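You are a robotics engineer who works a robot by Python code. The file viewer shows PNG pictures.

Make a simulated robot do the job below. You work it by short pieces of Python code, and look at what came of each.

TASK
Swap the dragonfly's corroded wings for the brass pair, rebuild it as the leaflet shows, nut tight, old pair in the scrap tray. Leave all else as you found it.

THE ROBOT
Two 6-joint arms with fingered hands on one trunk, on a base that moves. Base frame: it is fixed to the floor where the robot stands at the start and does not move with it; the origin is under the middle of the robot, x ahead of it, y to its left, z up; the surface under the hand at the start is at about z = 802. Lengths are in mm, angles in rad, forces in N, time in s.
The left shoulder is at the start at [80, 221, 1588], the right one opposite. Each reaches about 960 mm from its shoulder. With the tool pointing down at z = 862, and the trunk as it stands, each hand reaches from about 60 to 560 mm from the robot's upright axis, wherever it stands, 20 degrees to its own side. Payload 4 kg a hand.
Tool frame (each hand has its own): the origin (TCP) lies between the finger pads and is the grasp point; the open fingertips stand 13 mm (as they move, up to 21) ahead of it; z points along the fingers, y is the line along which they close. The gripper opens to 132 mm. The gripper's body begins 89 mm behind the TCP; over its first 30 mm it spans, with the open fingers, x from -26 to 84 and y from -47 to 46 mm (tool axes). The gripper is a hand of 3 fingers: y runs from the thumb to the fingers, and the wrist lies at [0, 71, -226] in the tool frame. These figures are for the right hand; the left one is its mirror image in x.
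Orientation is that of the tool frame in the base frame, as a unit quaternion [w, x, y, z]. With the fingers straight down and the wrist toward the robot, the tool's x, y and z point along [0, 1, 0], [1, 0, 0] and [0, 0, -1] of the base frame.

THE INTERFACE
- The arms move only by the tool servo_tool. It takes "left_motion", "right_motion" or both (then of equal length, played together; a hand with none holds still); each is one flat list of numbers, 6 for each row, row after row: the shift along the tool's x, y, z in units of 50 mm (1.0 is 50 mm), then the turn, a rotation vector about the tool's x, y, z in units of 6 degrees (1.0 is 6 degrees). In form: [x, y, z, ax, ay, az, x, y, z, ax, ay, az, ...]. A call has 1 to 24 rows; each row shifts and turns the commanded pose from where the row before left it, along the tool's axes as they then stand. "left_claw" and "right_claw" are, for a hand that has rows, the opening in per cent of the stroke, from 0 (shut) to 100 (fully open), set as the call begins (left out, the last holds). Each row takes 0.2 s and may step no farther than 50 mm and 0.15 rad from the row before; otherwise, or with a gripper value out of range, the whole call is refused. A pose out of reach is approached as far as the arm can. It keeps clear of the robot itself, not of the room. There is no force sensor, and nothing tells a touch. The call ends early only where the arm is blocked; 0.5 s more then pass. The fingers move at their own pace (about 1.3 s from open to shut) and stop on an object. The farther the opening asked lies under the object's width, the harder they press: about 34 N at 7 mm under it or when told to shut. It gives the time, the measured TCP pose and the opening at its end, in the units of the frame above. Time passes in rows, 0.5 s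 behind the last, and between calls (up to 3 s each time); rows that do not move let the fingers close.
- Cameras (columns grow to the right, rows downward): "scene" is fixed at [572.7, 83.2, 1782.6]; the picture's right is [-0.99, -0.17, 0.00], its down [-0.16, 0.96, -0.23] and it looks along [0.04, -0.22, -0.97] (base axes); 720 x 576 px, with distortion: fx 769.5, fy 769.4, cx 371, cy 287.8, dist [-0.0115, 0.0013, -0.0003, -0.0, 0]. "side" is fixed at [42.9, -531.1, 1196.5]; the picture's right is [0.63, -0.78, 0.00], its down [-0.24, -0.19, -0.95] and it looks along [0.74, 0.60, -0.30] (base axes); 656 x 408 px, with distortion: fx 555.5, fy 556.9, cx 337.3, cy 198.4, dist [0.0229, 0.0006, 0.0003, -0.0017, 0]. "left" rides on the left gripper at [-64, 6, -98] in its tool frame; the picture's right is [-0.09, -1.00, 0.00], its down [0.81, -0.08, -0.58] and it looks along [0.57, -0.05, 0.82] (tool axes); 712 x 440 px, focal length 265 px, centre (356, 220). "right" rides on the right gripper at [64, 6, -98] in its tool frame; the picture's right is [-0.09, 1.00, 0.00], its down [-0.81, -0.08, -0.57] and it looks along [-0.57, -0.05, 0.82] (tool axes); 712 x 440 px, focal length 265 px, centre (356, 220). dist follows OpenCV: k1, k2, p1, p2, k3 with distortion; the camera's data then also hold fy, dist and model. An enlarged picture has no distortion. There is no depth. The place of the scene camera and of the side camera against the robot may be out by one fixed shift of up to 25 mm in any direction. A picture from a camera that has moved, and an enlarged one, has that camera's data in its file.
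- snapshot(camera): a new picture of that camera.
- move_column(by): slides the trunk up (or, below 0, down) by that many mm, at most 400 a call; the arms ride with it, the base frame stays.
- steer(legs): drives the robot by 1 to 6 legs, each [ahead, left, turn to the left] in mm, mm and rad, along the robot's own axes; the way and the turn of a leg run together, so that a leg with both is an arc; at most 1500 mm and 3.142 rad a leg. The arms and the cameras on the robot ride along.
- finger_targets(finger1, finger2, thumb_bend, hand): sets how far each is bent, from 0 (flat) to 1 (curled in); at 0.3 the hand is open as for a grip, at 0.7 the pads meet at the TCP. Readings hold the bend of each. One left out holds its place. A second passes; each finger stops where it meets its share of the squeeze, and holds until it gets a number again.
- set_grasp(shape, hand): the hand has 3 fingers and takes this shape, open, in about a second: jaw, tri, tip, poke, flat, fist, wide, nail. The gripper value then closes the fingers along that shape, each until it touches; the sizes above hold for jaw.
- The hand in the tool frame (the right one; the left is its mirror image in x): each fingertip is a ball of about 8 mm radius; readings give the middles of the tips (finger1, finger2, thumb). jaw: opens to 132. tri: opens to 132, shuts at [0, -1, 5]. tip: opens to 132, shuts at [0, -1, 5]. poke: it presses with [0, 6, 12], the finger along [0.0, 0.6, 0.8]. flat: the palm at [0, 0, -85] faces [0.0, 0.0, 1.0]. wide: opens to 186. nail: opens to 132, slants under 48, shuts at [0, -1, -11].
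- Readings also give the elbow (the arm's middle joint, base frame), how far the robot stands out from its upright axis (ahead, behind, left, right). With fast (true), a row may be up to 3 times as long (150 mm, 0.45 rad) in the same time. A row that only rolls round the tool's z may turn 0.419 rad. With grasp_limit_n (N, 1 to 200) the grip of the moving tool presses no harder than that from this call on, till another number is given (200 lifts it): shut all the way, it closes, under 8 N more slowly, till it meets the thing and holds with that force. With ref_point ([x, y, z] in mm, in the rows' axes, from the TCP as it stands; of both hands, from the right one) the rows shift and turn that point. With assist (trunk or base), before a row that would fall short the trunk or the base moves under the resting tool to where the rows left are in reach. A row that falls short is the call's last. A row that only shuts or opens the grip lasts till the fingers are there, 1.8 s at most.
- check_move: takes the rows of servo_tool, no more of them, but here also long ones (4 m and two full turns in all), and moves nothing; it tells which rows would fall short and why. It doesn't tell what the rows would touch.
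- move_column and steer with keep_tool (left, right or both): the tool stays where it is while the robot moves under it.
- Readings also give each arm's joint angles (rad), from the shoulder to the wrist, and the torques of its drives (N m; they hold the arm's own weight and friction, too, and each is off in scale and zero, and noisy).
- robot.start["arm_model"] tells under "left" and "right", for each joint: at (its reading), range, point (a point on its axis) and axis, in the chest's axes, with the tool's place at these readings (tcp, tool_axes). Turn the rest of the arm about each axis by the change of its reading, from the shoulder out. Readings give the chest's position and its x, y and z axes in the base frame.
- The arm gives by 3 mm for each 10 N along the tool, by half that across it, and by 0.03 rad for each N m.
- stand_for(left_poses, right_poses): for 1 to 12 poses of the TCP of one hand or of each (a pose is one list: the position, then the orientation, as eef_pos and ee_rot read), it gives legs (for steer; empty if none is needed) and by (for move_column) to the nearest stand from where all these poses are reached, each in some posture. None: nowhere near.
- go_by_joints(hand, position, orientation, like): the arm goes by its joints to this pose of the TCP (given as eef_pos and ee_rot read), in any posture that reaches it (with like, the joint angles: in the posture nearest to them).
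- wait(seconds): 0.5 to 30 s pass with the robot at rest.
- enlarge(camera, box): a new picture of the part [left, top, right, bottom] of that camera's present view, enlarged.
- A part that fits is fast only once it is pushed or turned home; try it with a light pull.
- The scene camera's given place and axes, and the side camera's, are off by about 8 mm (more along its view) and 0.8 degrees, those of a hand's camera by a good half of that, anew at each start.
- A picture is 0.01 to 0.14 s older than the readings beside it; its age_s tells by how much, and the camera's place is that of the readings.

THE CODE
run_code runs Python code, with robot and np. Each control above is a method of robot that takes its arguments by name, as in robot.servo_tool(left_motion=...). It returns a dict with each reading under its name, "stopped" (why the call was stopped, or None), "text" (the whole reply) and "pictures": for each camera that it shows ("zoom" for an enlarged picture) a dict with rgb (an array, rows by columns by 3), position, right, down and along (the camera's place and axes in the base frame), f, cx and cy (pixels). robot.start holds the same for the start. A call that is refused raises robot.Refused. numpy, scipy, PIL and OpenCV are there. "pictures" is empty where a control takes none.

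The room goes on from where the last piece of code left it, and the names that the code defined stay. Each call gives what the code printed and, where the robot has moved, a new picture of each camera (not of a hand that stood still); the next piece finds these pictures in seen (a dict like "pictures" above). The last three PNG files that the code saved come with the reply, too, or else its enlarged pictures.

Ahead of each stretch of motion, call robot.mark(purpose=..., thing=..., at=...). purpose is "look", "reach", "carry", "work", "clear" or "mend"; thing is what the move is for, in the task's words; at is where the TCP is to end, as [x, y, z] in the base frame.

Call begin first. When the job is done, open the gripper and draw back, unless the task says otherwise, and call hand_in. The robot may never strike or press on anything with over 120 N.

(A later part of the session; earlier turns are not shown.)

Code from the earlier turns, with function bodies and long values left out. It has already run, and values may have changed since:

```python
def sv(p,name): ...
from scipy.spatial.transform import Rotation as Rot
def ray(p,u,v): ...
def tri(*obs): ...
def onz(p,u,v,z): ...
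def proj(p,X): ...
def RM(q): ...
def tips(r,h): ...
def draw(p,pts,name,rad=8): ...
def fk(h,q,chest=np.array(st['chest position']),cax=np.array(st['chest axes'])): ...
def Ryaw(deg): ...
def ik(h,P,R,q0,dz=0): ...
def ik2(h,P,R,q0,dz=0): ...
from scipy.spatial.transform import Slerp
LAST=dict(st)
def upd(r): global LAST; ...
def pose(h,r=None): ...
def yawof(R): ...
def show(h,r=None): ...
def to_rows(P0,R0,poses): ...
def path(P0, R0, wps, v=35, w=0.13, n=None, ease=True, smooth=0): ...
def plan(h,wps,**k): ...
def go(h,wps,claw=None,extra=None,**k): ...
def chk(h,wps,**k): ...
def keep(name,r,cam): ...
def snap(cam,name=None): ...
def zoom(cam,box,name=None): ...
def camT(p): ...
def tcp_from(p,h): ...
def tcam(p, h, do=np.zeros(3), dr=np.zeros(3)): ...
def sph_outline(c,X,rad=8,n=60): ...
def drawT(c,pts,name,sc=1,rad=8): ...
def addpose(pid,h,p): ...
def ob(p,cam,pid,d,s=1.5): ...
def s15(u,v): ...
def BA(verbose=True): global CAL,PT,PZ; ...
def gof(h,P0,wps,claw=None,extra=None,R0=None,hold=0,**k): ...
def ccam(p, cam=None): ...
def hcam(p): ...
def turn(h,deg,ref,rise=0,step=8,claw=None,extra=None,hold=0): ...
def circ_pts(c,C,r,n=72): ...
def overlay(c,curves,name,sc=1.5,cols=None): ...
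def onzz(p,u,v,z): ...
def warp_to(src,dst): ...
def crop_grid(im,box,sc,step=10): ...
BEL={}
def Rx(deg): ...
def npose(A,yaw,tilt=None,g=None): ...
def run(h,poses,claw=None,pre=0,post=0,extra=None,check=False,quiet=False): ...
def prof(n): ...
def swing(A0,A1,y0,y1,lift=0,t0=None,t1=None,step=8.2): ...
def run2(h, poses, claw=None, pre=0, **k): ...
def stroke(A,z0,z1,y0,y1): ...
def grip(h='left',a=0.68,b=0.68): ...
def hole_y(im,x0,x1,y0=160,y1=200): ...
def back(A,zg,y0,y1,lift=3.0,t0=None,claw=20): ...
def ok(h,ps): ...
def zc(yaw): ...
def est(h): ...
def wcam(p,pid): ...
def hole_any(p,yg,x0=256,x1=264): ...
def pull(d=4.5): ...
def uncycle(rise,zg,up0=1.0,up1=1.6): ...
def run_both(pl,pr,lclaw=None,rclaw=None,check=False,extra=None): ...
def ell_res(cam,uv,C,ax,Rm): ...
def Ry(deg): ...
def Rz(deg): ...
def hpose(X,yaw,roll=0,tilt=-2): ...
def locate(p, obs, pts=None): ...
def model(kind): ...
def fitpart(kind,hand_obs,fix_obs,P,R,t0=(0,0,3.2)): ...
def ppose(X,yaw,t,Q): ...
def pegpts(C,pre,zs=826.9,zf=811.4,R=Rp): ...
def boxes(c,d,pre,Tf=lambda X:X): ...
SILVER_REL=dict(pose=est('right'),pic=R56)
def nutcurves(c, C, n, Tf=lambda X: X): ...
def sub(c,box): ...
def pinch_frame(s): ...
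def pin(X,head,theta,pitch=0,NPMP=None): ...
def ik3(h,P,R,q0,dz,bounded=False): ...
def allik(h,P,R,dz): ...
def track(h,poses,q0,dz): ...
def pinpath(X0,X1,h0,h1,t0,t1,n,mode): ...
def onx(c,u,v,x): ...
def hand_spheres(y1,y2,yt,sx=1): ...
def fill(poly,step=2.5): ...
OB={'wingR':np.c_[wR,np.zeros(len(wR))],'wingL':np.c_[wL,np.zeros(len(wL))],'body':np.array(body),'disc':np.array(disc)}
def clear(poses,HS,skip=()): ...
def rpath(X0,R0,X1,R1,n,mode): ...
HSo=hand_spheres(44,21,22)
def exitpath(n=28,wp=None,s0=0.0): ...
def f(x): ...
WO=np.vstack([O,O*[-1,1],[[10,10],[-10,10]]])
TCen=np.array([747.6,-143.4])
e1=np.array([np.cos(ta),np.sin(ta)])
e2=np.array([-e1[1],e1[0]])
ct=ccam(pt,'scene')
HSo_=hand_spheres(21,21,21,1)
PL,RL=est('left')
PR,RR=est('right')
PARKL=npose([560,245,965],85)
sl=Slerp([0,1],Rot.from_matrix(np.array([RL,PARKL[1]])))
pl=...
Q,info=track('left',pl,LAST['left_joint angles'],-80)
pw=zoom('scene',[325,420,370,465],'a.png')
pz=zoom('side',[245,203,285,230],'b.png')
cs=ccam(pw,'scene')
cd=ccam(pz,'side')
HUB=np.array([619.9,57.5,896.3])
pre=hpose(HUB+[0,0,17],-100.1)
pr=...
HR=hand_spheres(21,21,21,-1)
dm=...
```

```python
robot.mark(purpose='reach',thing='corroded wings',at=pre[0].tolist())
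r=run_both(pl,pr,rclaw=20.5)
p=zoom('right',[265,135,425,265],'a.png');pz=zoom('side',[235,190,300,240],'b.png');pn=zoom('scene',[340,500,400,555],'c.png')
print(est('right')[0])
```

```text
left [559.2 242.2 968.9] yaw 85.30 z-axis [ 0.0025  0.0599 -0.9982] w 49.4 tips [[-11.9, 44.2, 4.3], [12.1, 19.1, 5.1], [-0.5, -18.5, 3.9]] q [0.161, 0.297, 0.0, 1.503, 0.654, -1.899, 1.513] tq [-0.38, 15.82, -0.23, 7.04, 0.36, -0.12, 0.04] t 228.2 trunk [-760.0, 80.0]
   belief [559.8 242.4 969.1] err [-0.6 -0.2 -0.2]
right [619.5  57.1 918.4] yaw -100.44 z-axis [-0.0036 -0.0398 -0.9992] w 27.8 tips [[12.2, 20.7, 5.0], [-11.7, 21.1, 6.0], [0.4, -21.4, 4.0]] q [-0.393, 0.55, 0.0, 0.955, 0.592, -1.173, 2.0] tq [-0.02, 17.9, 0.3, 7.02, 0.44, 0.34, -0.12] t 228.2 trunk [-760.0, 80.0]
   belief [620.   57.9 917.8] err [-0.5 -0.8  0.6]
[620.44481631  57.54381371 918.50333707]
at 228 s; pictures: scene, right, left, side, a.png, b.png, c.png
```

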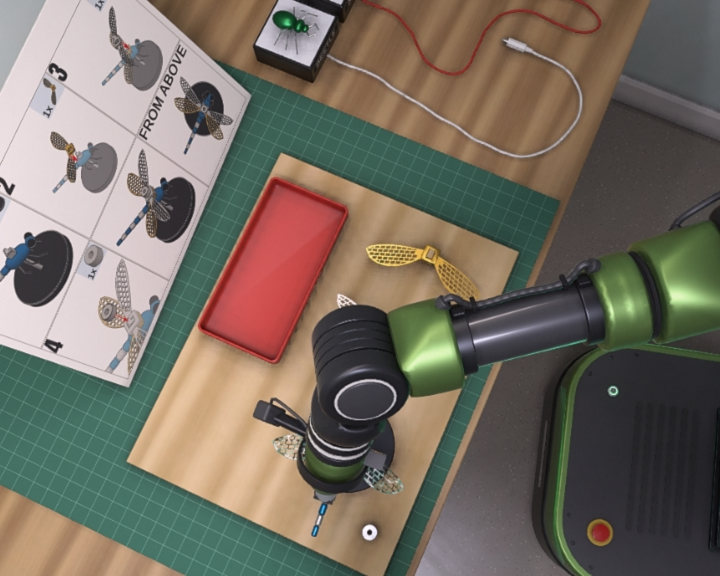

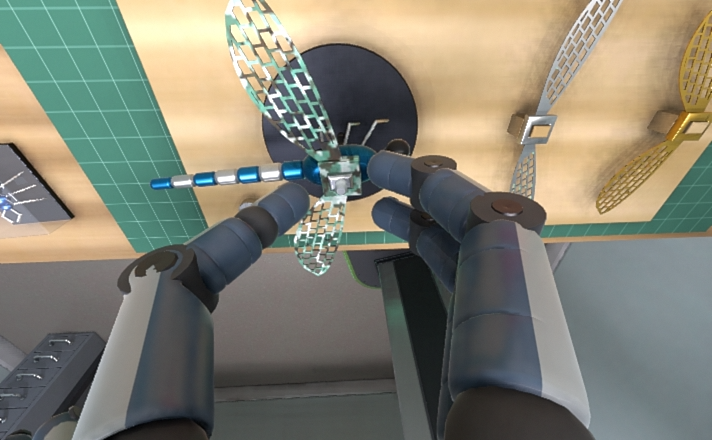

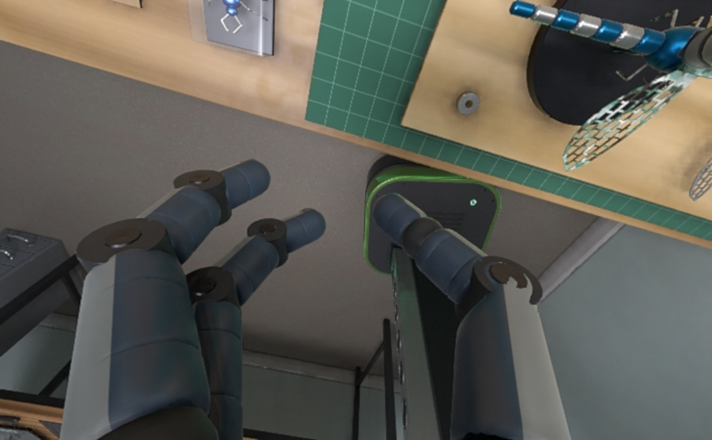

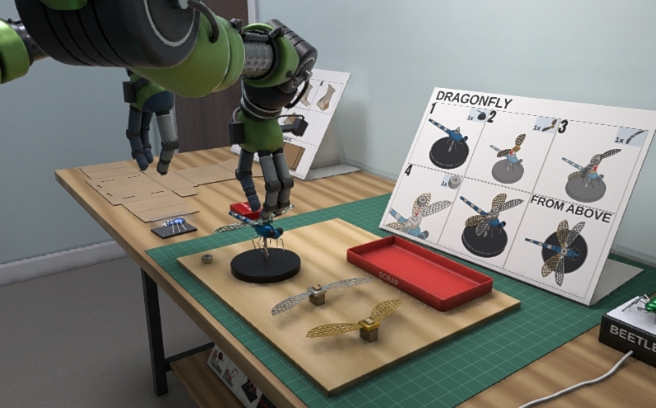

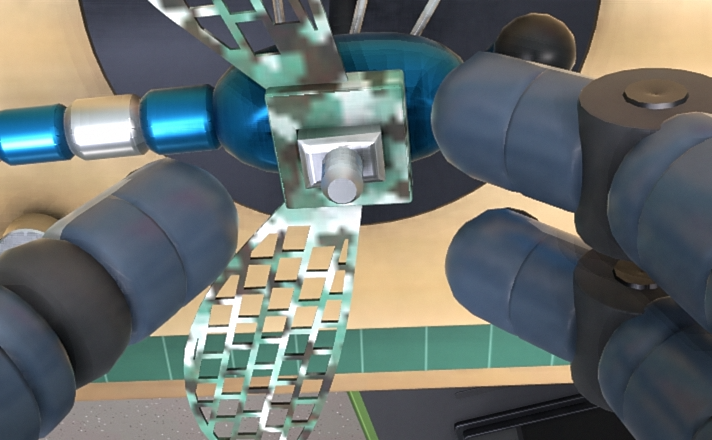

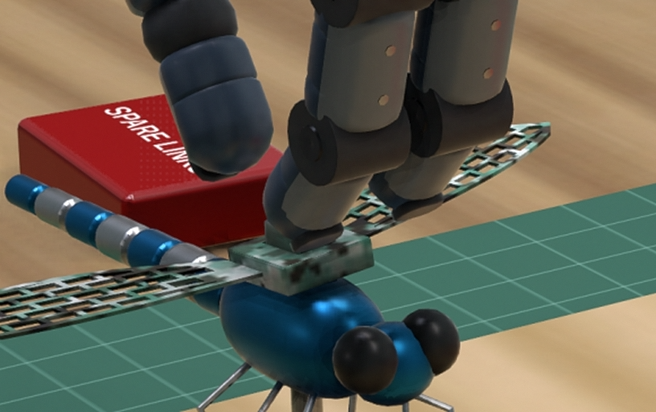

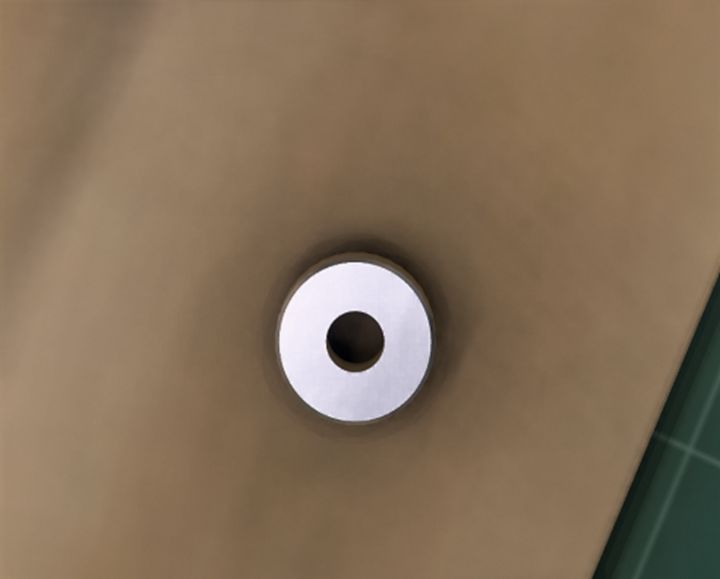

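```python
PTS=dict(stud=np.array([619.95,57.5,909.4]),FL=np.array([627.4,46.1,898.3]),FR=np.array([608.4,49.4,897.2]),BR=np.array([611.9,68.9,895.7]),BL=np.array([630.9,65.6,896.8]))
c=hcam(p);Pe,Re=est('right')
for k,X in PTS.items(): print(k,proj(c,Re.T@(X-Pe)).round(1))
p['P']=Pe
Pl,res=locate(p,dict(stud=(342,190),FR=(411,203),BR=(287,208),FL=(403,86),BL=(270,97)),PTS);print(Pl,res,Pe)
print('stud in tool',Re.T@(PTS['stud']-Pl))
```

```text
stud [338.4 197.4]
FL [398.7  95.8]
FR [410.1 207.7]
BR [285.5 216.2]
BL [262.8 106.3]
[619.64545141  58.34209797 919.08644498] [ 0.2 -0.9  2.5 -2.6  1.8  0.9 -0.7  1.7 -3.6  1.3 -1.1  1.1  0.8] [620.44481631  57.54381371 918.50333707]
stud in tool [0.41681653 0.38668079 9.71111926]
at 228 s; pictures: none, as the robot has not moved
```

```python
BEL['right']=(np.array([619.75,58.0,918.8]),Re)
tg=hpose([619.75,57.5,896.4],-100.1)
robot.mark(purpose='reach',thing='corroded wings',at=tg[0].tolist())
r=run('right',path(*BEL['right'],[tg],n=5))
p=zoom('right',[265,135,425,265],'a.png');pz=zoom('side',[235,190,300,240],'b.png')
Pe,Re=est('right');print(Pe)
c=hcam(p)
for k,X in PTS.items(): print(k,proj(c,Re.T@(X-Pe)).round(1))
```

```text
right [619.3  58.3 900.4] yaw -99.52 z-axis [-0.0086 -0.0314 -0.9995] w 27.8 tips [[12.2, 20.7, 5.0], [-11.7, 21.1, 6.0], [0.4, -21.4, 4.0]] q [-0.389, 0.574, 0.0, 0.859, 0.621, -1.124, 1.941] tq [0.09, 19.09, 0.71, 7.28, 0.46, 0.25, -0.12] t 229.7 trunk [-760.0, 80.0]
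   belief [619.8  57.9 900.9] err [-0.5  0.4 -0.5]
[619.81465116  58.61671287 899.78512916]
stud [344.3 266.4]
FL [414.7 149.4]
FR [423.8 270. ]
BR [283.5 276.2]
BL [259.7 157.8]
at 230 s; pictures: scene, right, side, a.png, b.png
```

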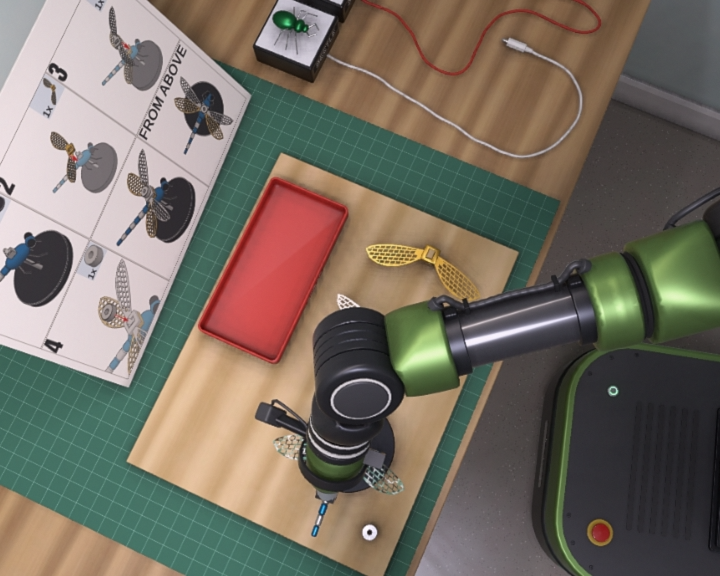

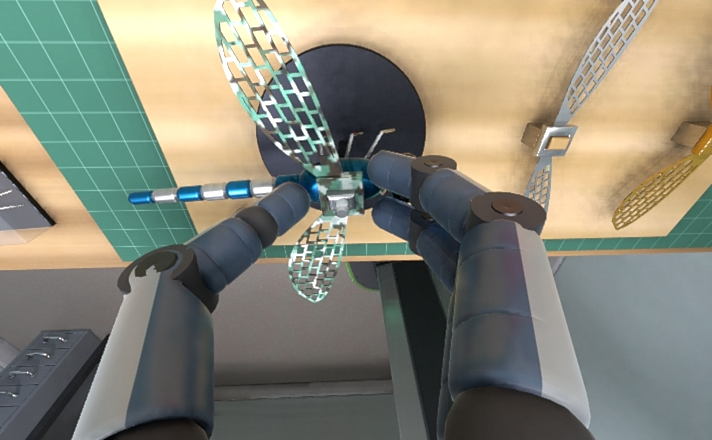

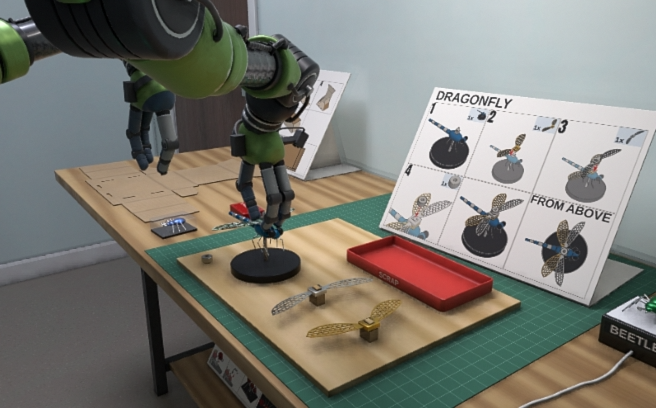

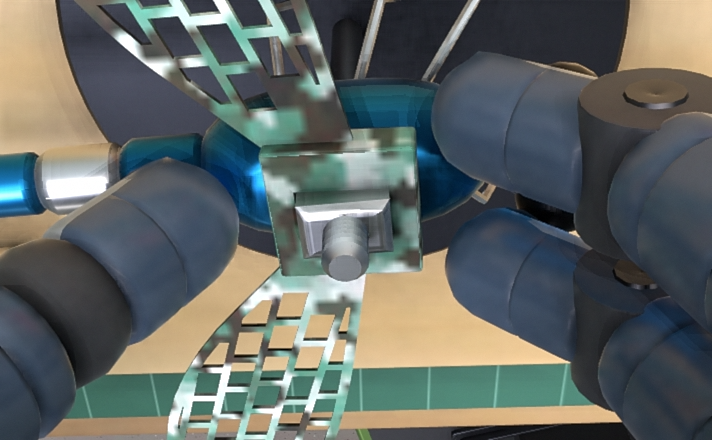

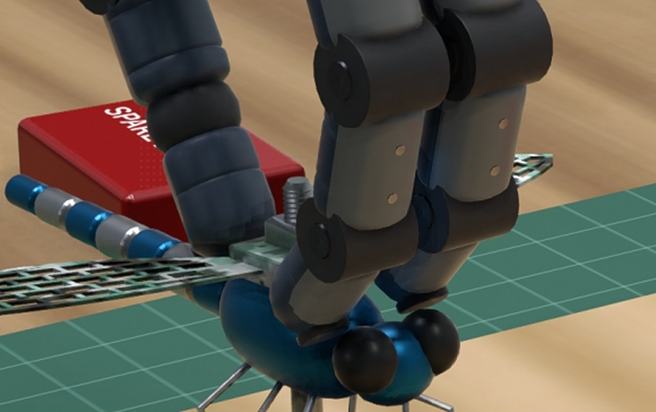

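```python
Pl,res=locate(p,dict(stud=(345,266),FR=(422,269),BR=(284,276),FL=(414,147),BL=(261,156)),PTS);print(Pl,res)
r=run('right',[BEL['right']],claw=0,extra=dict(grasp_limit_n=12))
p=zoom('right',[265,135,425,265],'a.png');pz=zoom('side',[235,190,300,240],'b.png')
```

```text
[619.85764076  58.60334186 900.17111042] [-0.6 -1.   1.6 -0.3 -0.4 -1.   0.5  1.3 -1.1  0.8  0.8  0.4 -0.3]
right [620.   58.3 900.7] yaw -99.64 z-axis [-0.0085 -0.0294 -0.9995] w 18.2 tips [[11.5, 16.5, 4.8], [-11.6, 17.1, 5.0], [-0.4, -16.7, 3.2]] q [-0.387, 0.574, 0.0, 0.86, 0.625, -1.126, 1.939] tq [-0.93, 16.61, 0.8, 6.3, 0.28, 0.18, 0.0] t 231.6 trunk [-760.0, 80.0]
   belief [619.8  57.9 900.9] err [ 0.2  0.4 -0.2]
at 232 s; pictures: scene, right, side, a.png, b.png
```

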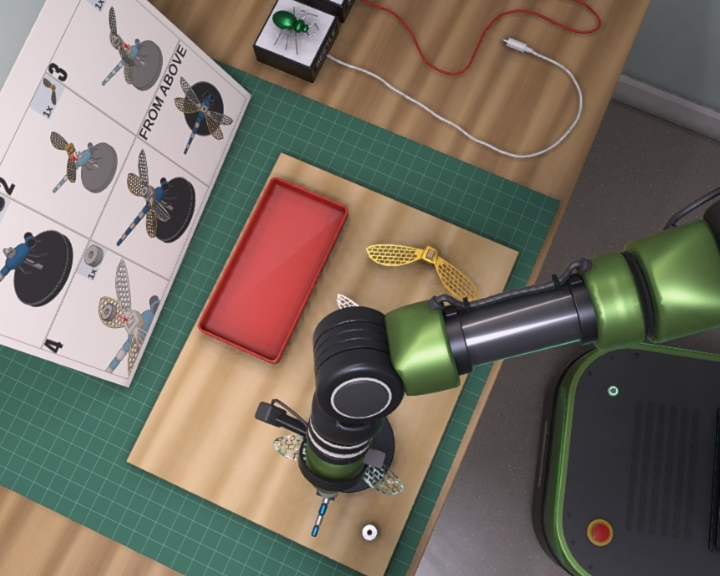

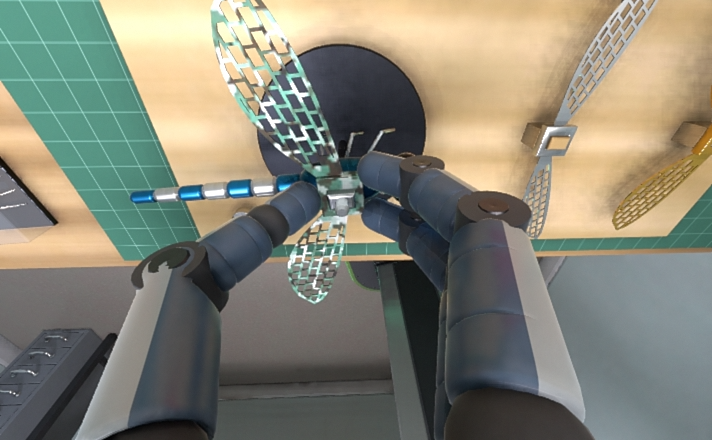

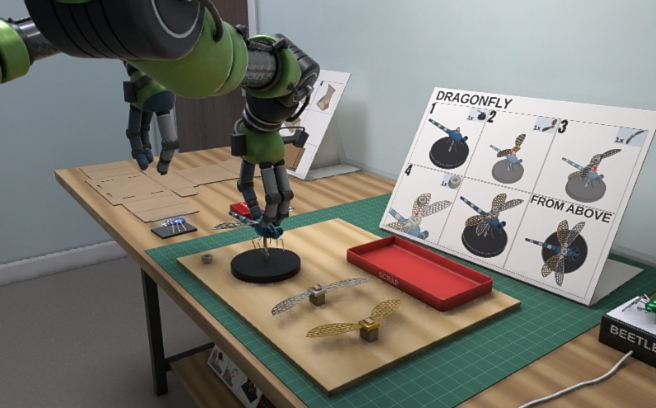

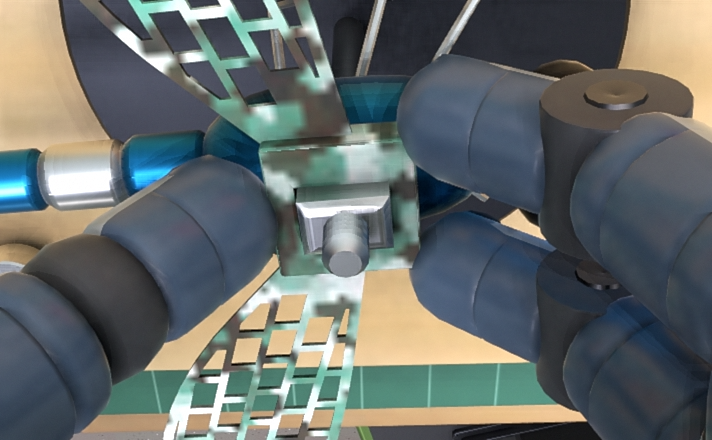

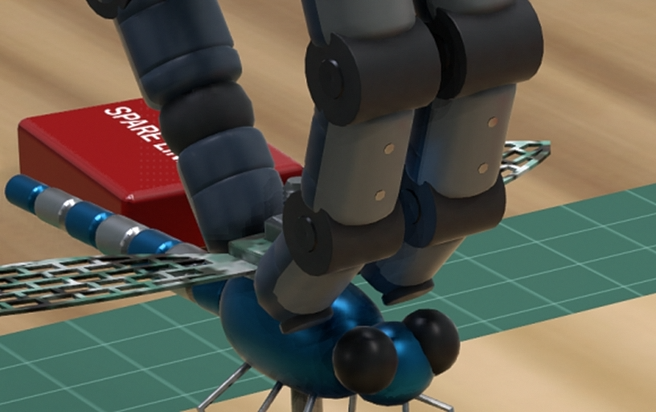

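```python
P,R=BEL['right']
robot.mark(purpose='carry',thing='corroded wings',at=[727,-149,830])
r=run('right',[(P+[0,0,1.5],R),(P+[0,0,3.2],R),(P+[0,0,5],R)])
p=zoom('right',[265,135,425,265],'a.png');pz=zoom('side',[235,190,300,240],'b.png')
```

```text
right [619.9  58.4 906. ] yaw -99.64 z-axis [-0.0087 -0.0314 -0.9995] w 18.8 tips [[11.5, 16.5, 4.8], [-12.3, 15.8, 4.2], [0.0, -14.9, 2.3]] q [-0.389, 0.571, 0.0, 0.878, 0.618, -1.138, 1.951] tq [-1.52, 19.54, 0.56, 8.09, 0.66, 0.4, 0.07] t 232.7 trunk [-760.0, 80.0]
   belief [619.8  57.9 905.9] err [0.1 0.5 0.1]
at 233 s; pictures: scene, right, side, a.png, b.png
```

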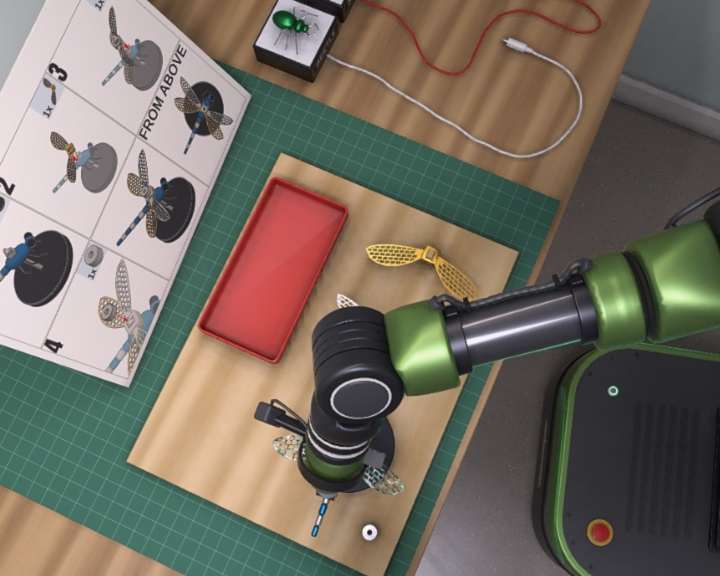

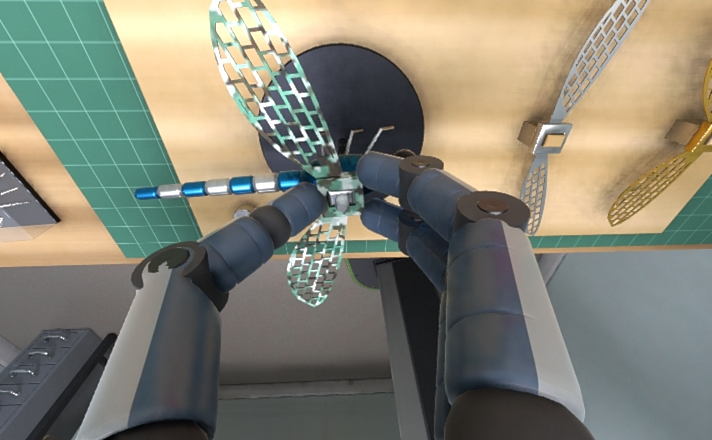

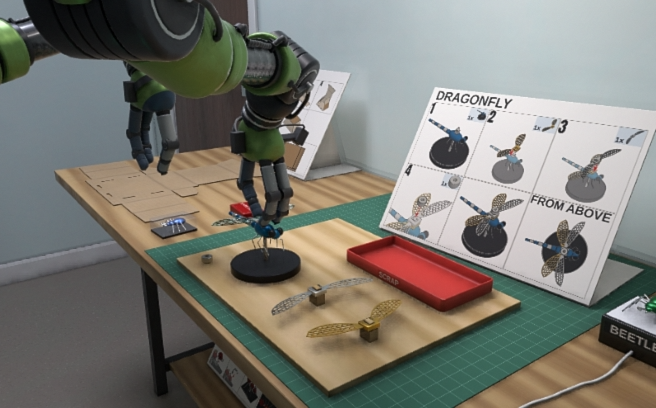

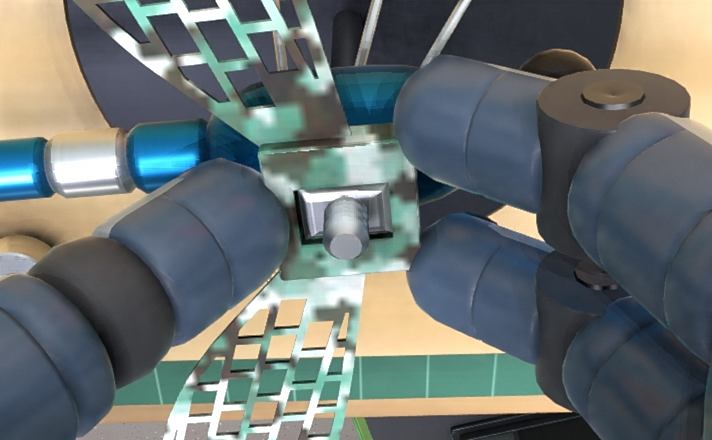

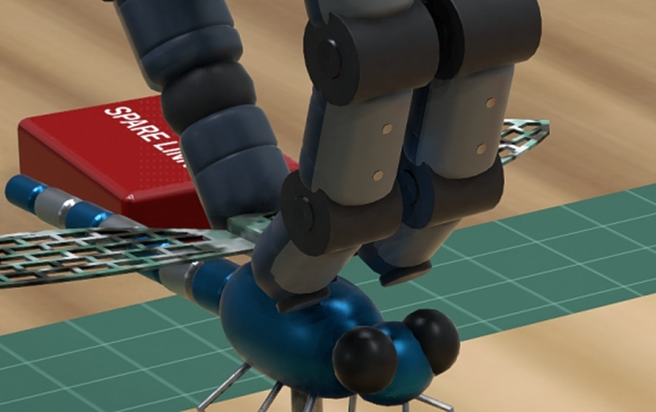

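```python
P,R=BEL['right']
r=run('right',[(P+[0,0,z],R) for z in (2,5,9,14,19,22)])
p=zoom('right',[265,135,425,265],'a.png');pz=zoom('side',[210,175,310,240],'b.png')
```

```text
right [620.6  57.8 927.3] yaw -99.52 z-axis [-0.0086 -0.0314 -0.9995] w 18.7 tips [[11.8, 16.2, 4.8], [-12.3, 15.8, 4.2], [-0.5, -16.5, 2.7]] q [-0.389, 0.555, 0.0, 0.97, 0.599, -1.201, 1.997] tq [-0.33, 18.43, 0.98, 7.85, 0.34, 0.27, -0.06] t 234.2 trunk [-760.0, 80.0]
   belief [619.8  57.9 927.9] err [ 0.8 -0.1 -0.6]
at 234 s; pictures: scene, right, side, a.png, b.png
```

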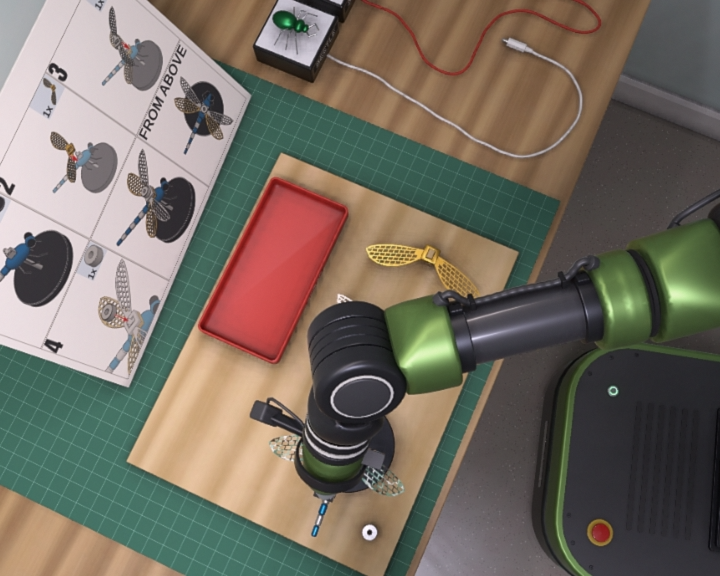

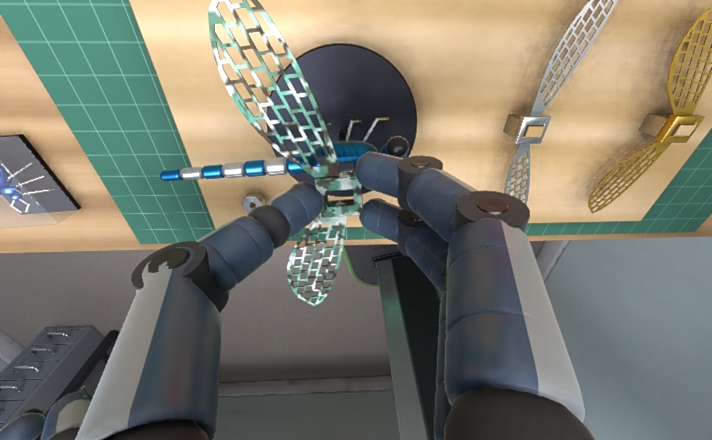

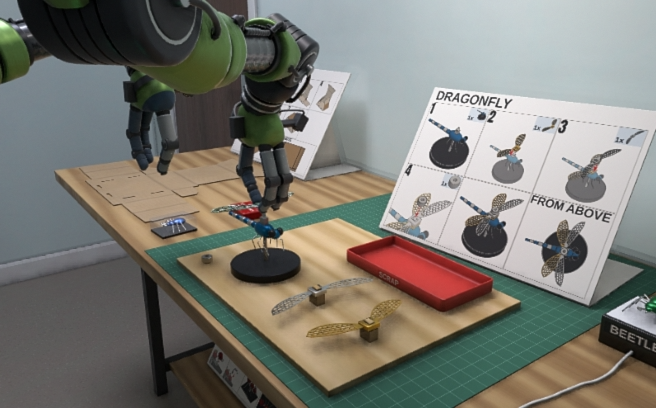

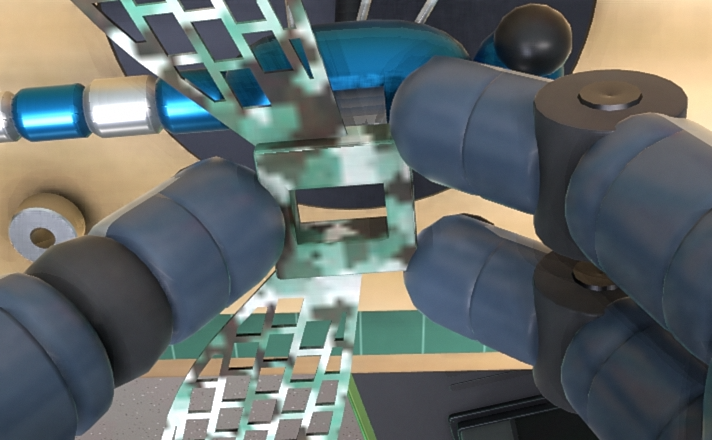

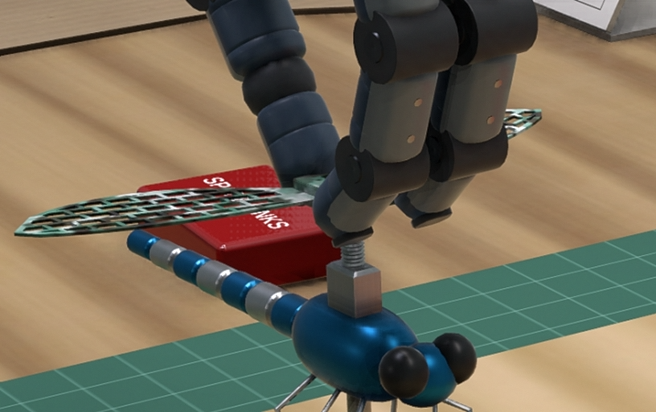

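```python
ps_=zoom('scene',[260,420,410,510],'a.png');ph=zoom('right',[270,240,370,320],'b.png');pz2=zoom('side',[245,200,285,230],'c.png')
```

```text
at 234 s; pictures: a.png, b.png, c.png
```

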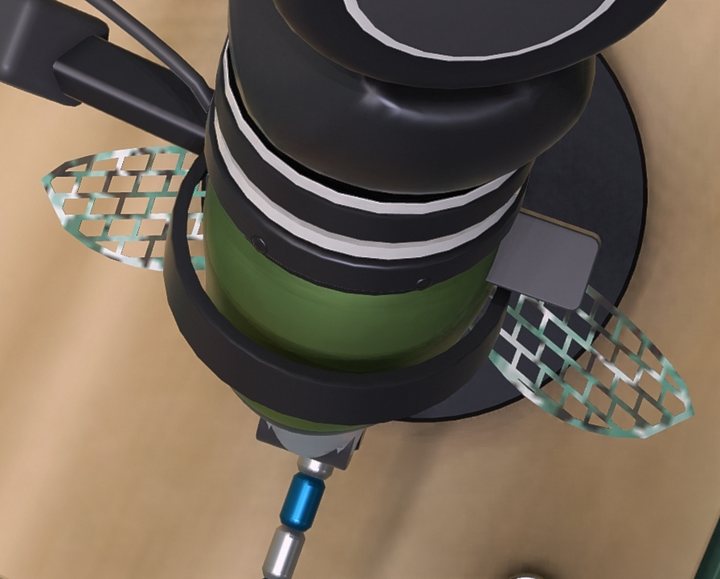

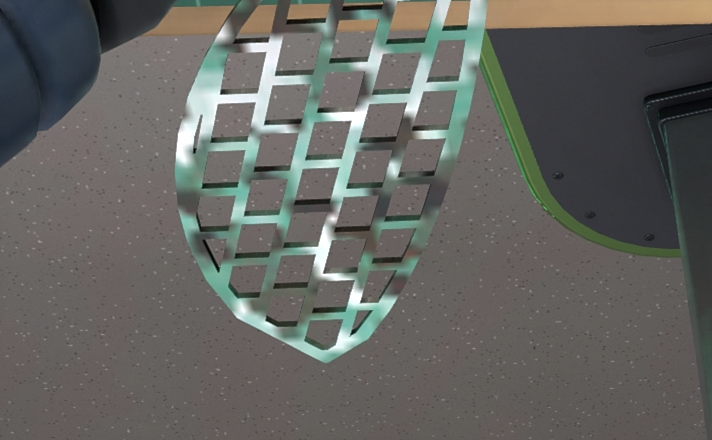

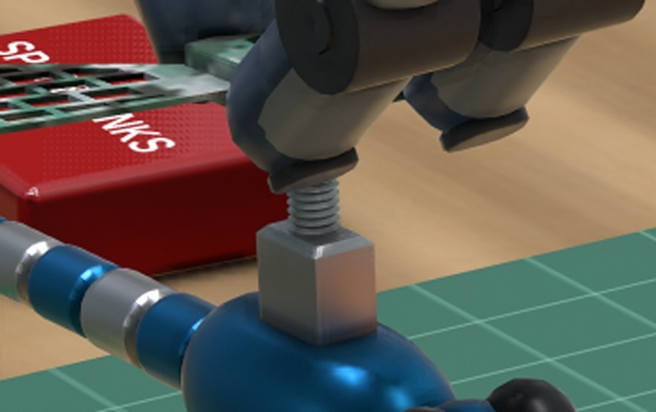

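```python
Pe,Re=est('right')
tO,QO,Pf=fitpart('o',[(p,dict(BL=(256,153),BR=(279,278),FR=(415,270)),1.5),(ph,dict(tR=(327,362)),2)],[(ccam(ps_,'scene'),dict(tL=(42,181),tR=(693,414)),1.5),(ccam(pz,'side'),dict(tR=(15,234),tL=(542,112)),1.5)],Pe,Re)
print(Pe,Pf)
W3=np.c_[WO,np.full(len(WO),3.8)]; W3=np.vstack([W3,[[10,10,5.7],[-10,10,5.7],[10,-10,5.7],[-10,-10,5.7]]])
Wt=tO+W3@QO.T
for yaw in (-166,-168,-171,-174):
  for roll in (-4,0,4):
    for tilt in (-2,2):
        R=Ryaw(yaw)@Ry(roll)@Rx(tilt);W=Wt@R.T;a=W[:,:2]@e1;b=W[:,:2]@e2
        xy=TCen-e1*(a.max()+a.min())/2+e2*(49.5-6-b.max())
        q,c=ik3('right',np.r_[xy,830],R,[-.13,.7,0,.7,.3,-.7,2.8],-180)
        print(yaw,roll,tilt,'xy',xy.round(1),'near gap',(43.5-b.max()+49.5).round(1),'width',(b.max()-b.min()).round(1),'low',W[:,2].min().round(1),W[:,2].argmin(),'q',q[3:].round(2),c<1e-8)
```

```text
part in tool [0.14 0.16 3.42] [ 0.6  -0.48  0.46] sd [0.33 0.14 0.56] [1.04 0.21 0.13] dP [ 0.13  0.51 -0.65] res [-0.9  0.9 -0.6  0.8  0.8 -1.   0.4 -1.2  0.1 -1.1  0.1  0.1  0.1 -1.3
 -0.5  0.6]
[620.71465116  58.61671287 926.83512916] [620.84838938  59.12223632 926.18122595]
-166 -4 -2 xy [ 727.4 -150.8] near gap 31.8 width 80.4 low -13.8 0 q [ 0.82  0.22 -0.83  2.89] True
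-166 -4 2 xy [ 726.8 -150.8] near gap 31.3 width 80.5 low -12.1 1 q [ 0.92  0.24 -0.8   2.88] True
-166 0 -2 xy [ 727.1 -150.2] near gap 31.5 width 80.6 low -9.4 28 q [ 0.85  0.13 -0.82  2.94] True
-166 0 2 xy [ 726.6 -150.3] near gap 31.0 width 80.6 low -9.7 26 q [ 0.94  0.15 -0.79  2.92] True
-166 4 -2 xy [ 727.  -149.7] near gap 31.3 width 80.5 low -12.6 12 q [ 0.86  0.03 -0.82  2.98] True
-166 4 2 xy [ 726.6 -149.9] near gap 30.9 width 80.5 low -10.8 13 q [ 0.95  0.05 -0.78  2.97] True
-168 -4 -2 xy [ 729.  -150.4] near gap 33.3 width 76.7 low -13.8 0 q [ 0.82  0.19 -0.82  2.94] True
-168 -4 2 xy [ 728.4 -150.4] near gap 32.8 width 76.8 low -12.1 1 q [ 0.91  0.21 -0.78  2.93] True
-168 0 -2 xy [ 728.7 -149.8] near gap 32.9 width 76.9 low -9.4 28 q [ 0.84  0.09 -0.82  2.99] True
-168 0 2 xy [ 728.2 -149.9] near gap 32.5 width 77.0 low -9.7 26 q [ 0.93  0.11 -0.78  2.98] True
-168 4 -2 xy [ 728.7 -149.3] near gap 32.7 width 76.8 low -12.6 12 q [ 0.85 -0.   -0.81  3.04] True
-168 4 2 xy [ 728.2 -149.5] near gap 32.4 width 76.8 low -10.8 13 q [ 0.94  0.01 -0.77  3.02] True
-171 -4 -2 xy [ 731.5 -149.9] near gap 35.6 width 71.1 low -13.8 0 q [ 0.8   0.15 -0.81  3.02] True
-171 -4 2 xy [ 730.9 -149.8] near gap 35.1 width 71.2 low -12.1 1 q [ 0.9   0.15 -0.77  3.02] True
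-171 0 -2 xy [ 731.3 -149.3] near gap 35.3 width 71.3 low -9.4 28 q [ 0.82  0.05 -0.8   3.07] True
-171 0 2 xy [ 730.8 -149.4] near gap 34.8 width 71.3 low -9.7 26 q [ 0.92  0.05 -0.77  3.06] True
-171 4 -2 xy [ 731.3 -148.8] near gap 35.1 width 71.2 low -12.6 12 q [ 0.82 -0.05 -0.8   3.12] True
-171 4 2 xy [ 730.8 -149. ] near gap 34.7 width 71.2 low -10.8 13 q [ 0.92 -0.05 -0.76  3.11] True
-174 -4 -2 xy [ 734.2 -149.3] near gap 38.1 width 68.4 low -13.8 0 q [ 0.79  0.1  -0.79  3.1 ] True
-174 -4 2 xy [ 733.7 -149.2] near gap 37.5 width 68.3 low -12.1 1 q [ 0.89  0.1  -0.76  3.1 ] True
-174 0 -2 xy [ 734.1 -148.8] near gap 37.8 width 68.4 low -9.4 28 q [ 0.79 -0.   -0.79  3.15] True
-174 0 2 xy [ 733.5 -148.8] near gap 37.3 width 68.4 low -9.7 26 q [ 0.9  -0.   -0.76  3.15] True
-174 4 -2 xy [ 734.  -148.2] near gap 37.6 width 68.3 low -12.6 12 q [ 0.79 -0.11 -0.79  3.2 ] True
-174 4 2 xy [ 733.6 -148.4] near gap 37.2 width 68.3 low -10.8 13 q [ 0.89 -0.11 -0.76  3.2 ] True
at 234 s; pictures: none, as the robot has not moved
```

```python
BEL['right']=(np.array([620.7,58.4,927]),Re)
RT=Ryaw(-167.3)@Ry(-1.5)@Rx(-2);PT_=np.array([729.0,-150.2,928.])
sl=Slerp([0,1],Rot.from_matrix(np.array([Re,RT])))
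ps=path(*BEL['right'],[(np.array([640,20,940.]),sl(.15).as_matrix()),(np.array([710,-125,934.]),sl(.88).as_matrix()),(PT_,RT)],v=20,w=0.1,smooth=1)
Q,info=track('right',ps,LAST['right_joint angles'],-80);print(len(ps),info,Q[-1].round(2))
if ok('right',ps):
    robot.mark(purpose='carry',thing='corroded wings',at=[729,-150,831])
    r=run('right',ps)
    p=zoom('right',[265,135,425,265],'a.png');ps_=zoom('scene',[180,165,380,375],'b.png')
```

```text
15 {'cost': np.float64(0.0), 'margin': np.float64(0.05), 'sing': np.float64(0.81), 'elb': np.float64(0.82), 'step': np.float64(0.09)} [-0.09  0.65  0.    0.82  0.14 -0.81  2.95]
every row is in reach
right [ 726.8 -150.   926.3] yaw -167.15 z-axis [-0.0353  0.023  -0.9991] w 18.7 tips [[11.8, 16.2, 4.8], [-12.3, 15.8, 4.2], [-0.5, -16.5, 2.7]] q [-0.084, 0.618, 0.0, 0.864, 0.15, -0.824, 2.948] tq [-0.56, 19.4, 0.31, 7.53, 0.01, 0.72, 0.04] t 237.8 trunk [-760.0, 80.0]
   belief [ 729.  -150.2  928. ] err [-2.2  0.2 -1.7]
at 238 s; pictures: scene, right, side, a.png, b.png
```

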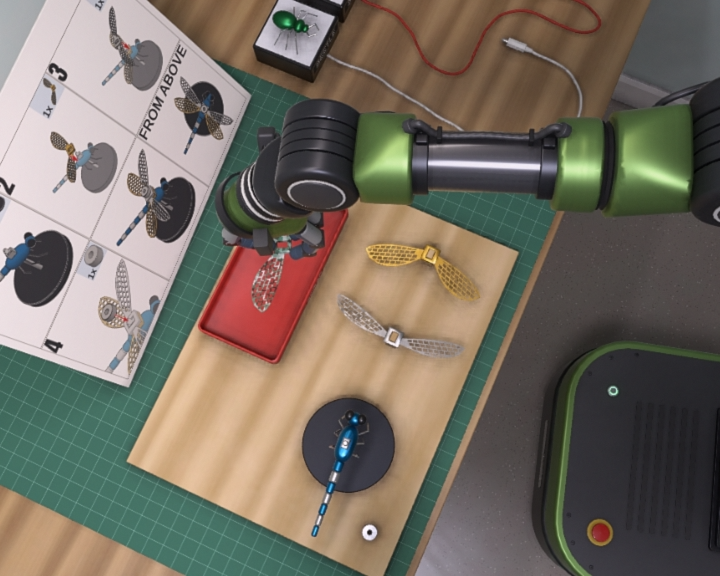

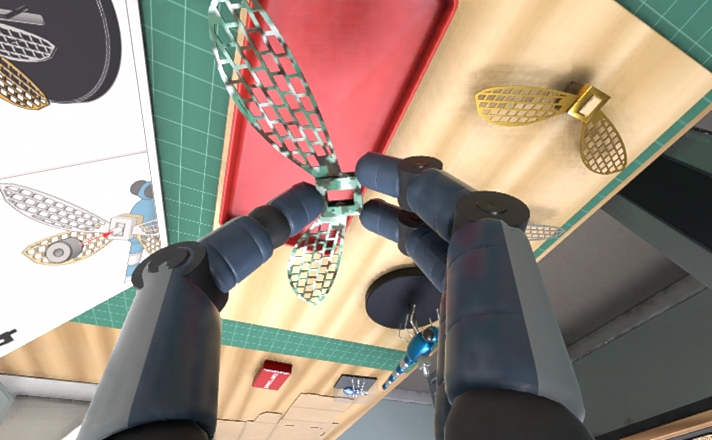

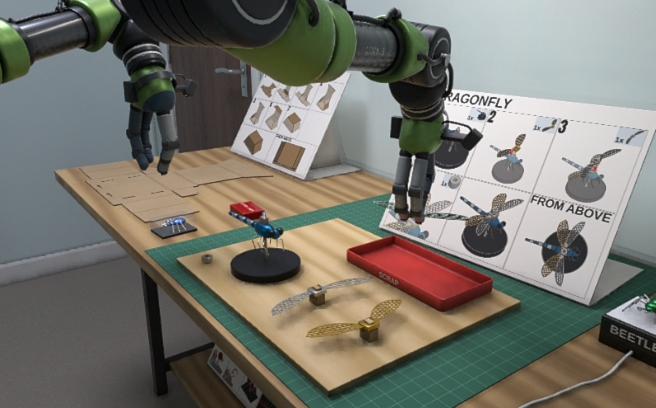

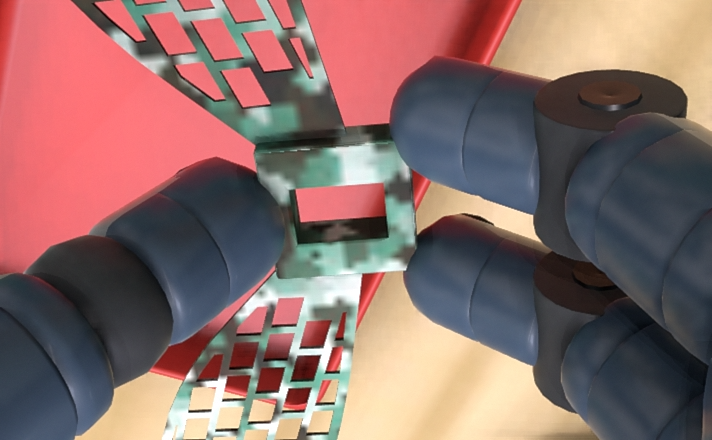

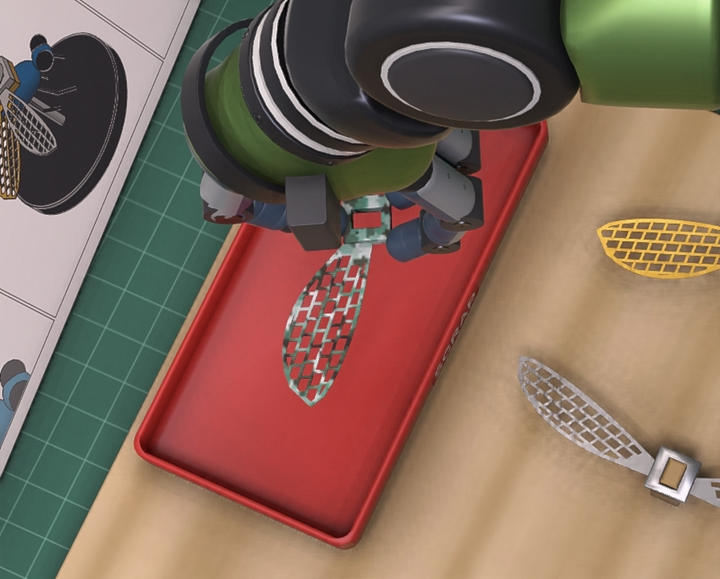

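```python
cs=ccam(ps_,'scene');Pe,Re=est('right');print(Pe,'hub by scene',onzz(cs,367,219,Pe[2]-3.4),'tip',onzz(cs,310,404,Pe[2]-8),Pe+Re@(tO+QO@[-78,-25.2,2.8]))
r=upd(robot.move_column(by=-80));show('right');show('left')
for h in BEL: BEL[h]=(BEL[h][0]+[0,0,-80],BEL[h][1])
p=snap('right','a.png');pz=zoom('side',[335,225,505,320],'b.png');ps_=zoom('scene',[180,165,380,375],'c.png')
```

```text
[ 727.0090673  -150.26305244  926.27549321] hub by scene [ 728.10068468 -151.13256278  922.87549321] tip [737.36564338 -71.05535376 918.27549321] [734.65480907 -68.72218243 922.5728238 ]
right [ 727.7 -149.5  848.6] yaw -167.15 z-axis [-0.034   0.0246 -0.9991] w 16.1 tips [[12.6, 15.6, 5.1], [-12.0, 14.4, 5.2], [1.0, -16.8, 4.4]] q [-0.084, 0.613, 0.0, 0.876, 0.148, -0.829, 2.95] tq [-0.45, 19.07, 0.7, 7.44, 0.03, 0.74, -0.04] t 239.3 trunk [-680.0, 160.0]
left [559.9 243.3 890.8] yaw 85.18 z-axis [ 0.0026  0.0619 -0.9981] w 49.4 tips [[-11.9, 44.2, 4.3], [12.1, 19.1, 5.1], [-0.5, -18.5, 3.9]] q [0.159, 0.297, 0.0, 1.506, 0.654, -1.902, 1.517] tq [0.13, 15.22, 0.17, 7.14, 0.4, -0.05, -0.08] t 239.3 trunk [-680.0, 160.0]
at 239 s; pictures: scene, right, left, side, a.png, b.png, c.png
```

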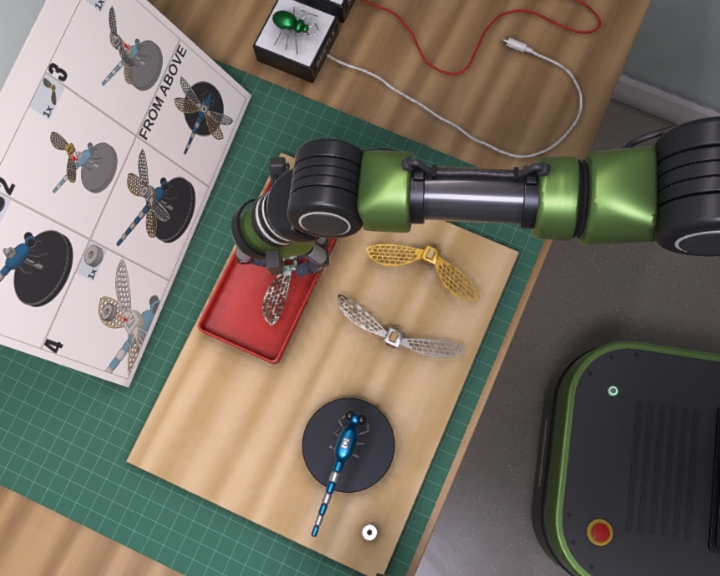

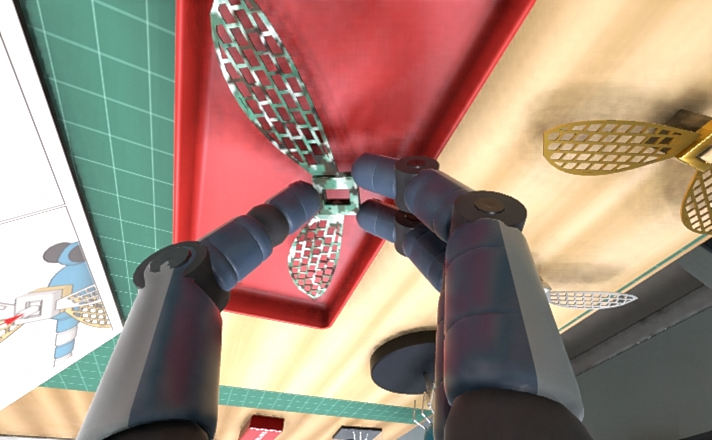

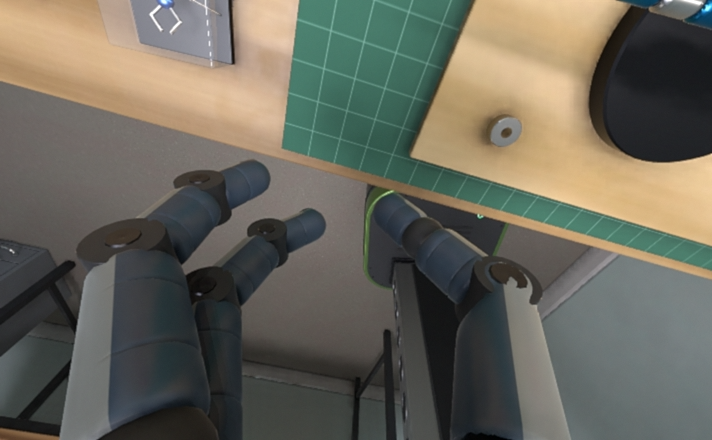

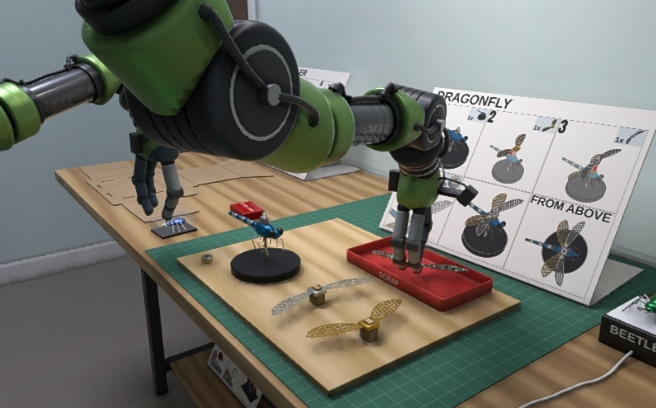

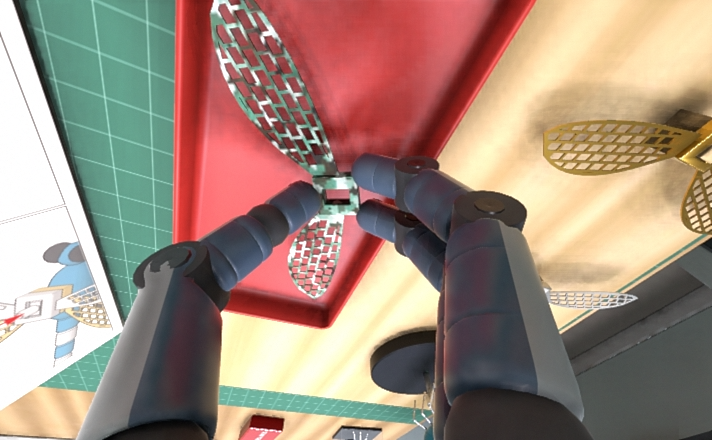

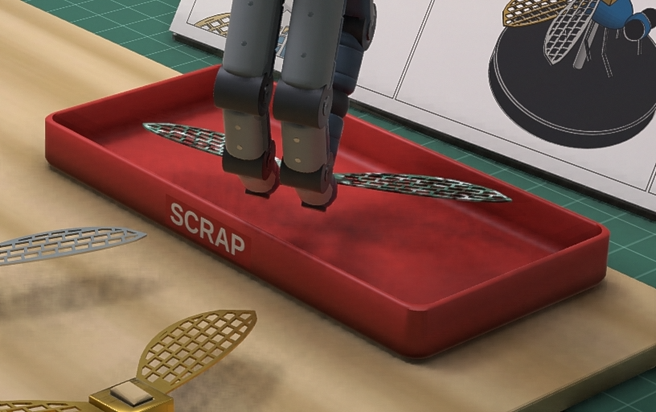

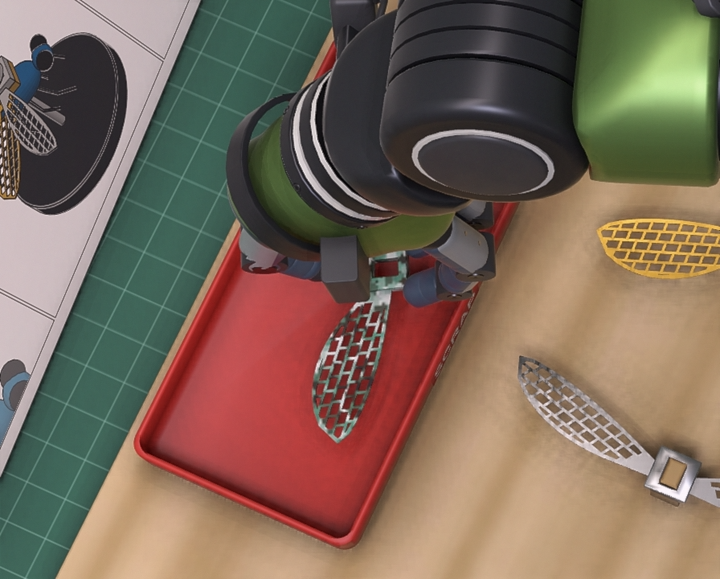

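```python
Pe,Re=est('right');cs=ccam(ps_,'scene');cd=ccam(pz,'side')
pf=zoom('right',[120,0,420,185],'a.png')
c=hcam(pf);cw=dict(position=Pe+Re@np.array(c['position']),right=Re@c['right'],down=Re@c['down'],along=Re@c['along'],f=c['f'],cx=c['cx'],cy=c['cy'])
def tr(X): return np.round([(X[:2]-TCen)@e1,(X[:2]-TCen)@e2,X[2]],1)
print(Pe,tr(Pe))
print('near tip',tr(tri((cs,337,441),(cd,143,124))[0]))
print('hub',tr(onzz(cs,388,268,Pe[2]-4.5)))
for z in (836,839,842): print('far tip',tr(onzz(cd,511,201,z)))
for t in LAST['right_fingertips']: print(tr(Pe+Re@np.array(t)))
```

```text
[ 728.1203414  -149.88775353  848.16977057] [ 11.3 -17.1 848.2]
near tip [-68.7 -29.8 838.2]
hub [ 12.  -17.  843.7]
far tip [ 71.1  39.3 836. ]
far tip [ 75.3  34.1 839. ]
far tip [ 79.5  29.  842. ]
[ 29.6 -25.3 843.1]
[  7.3 -35.7 843.8]
[  4.3  -2.  843.3]
at 239 s; pictures: a.png
```

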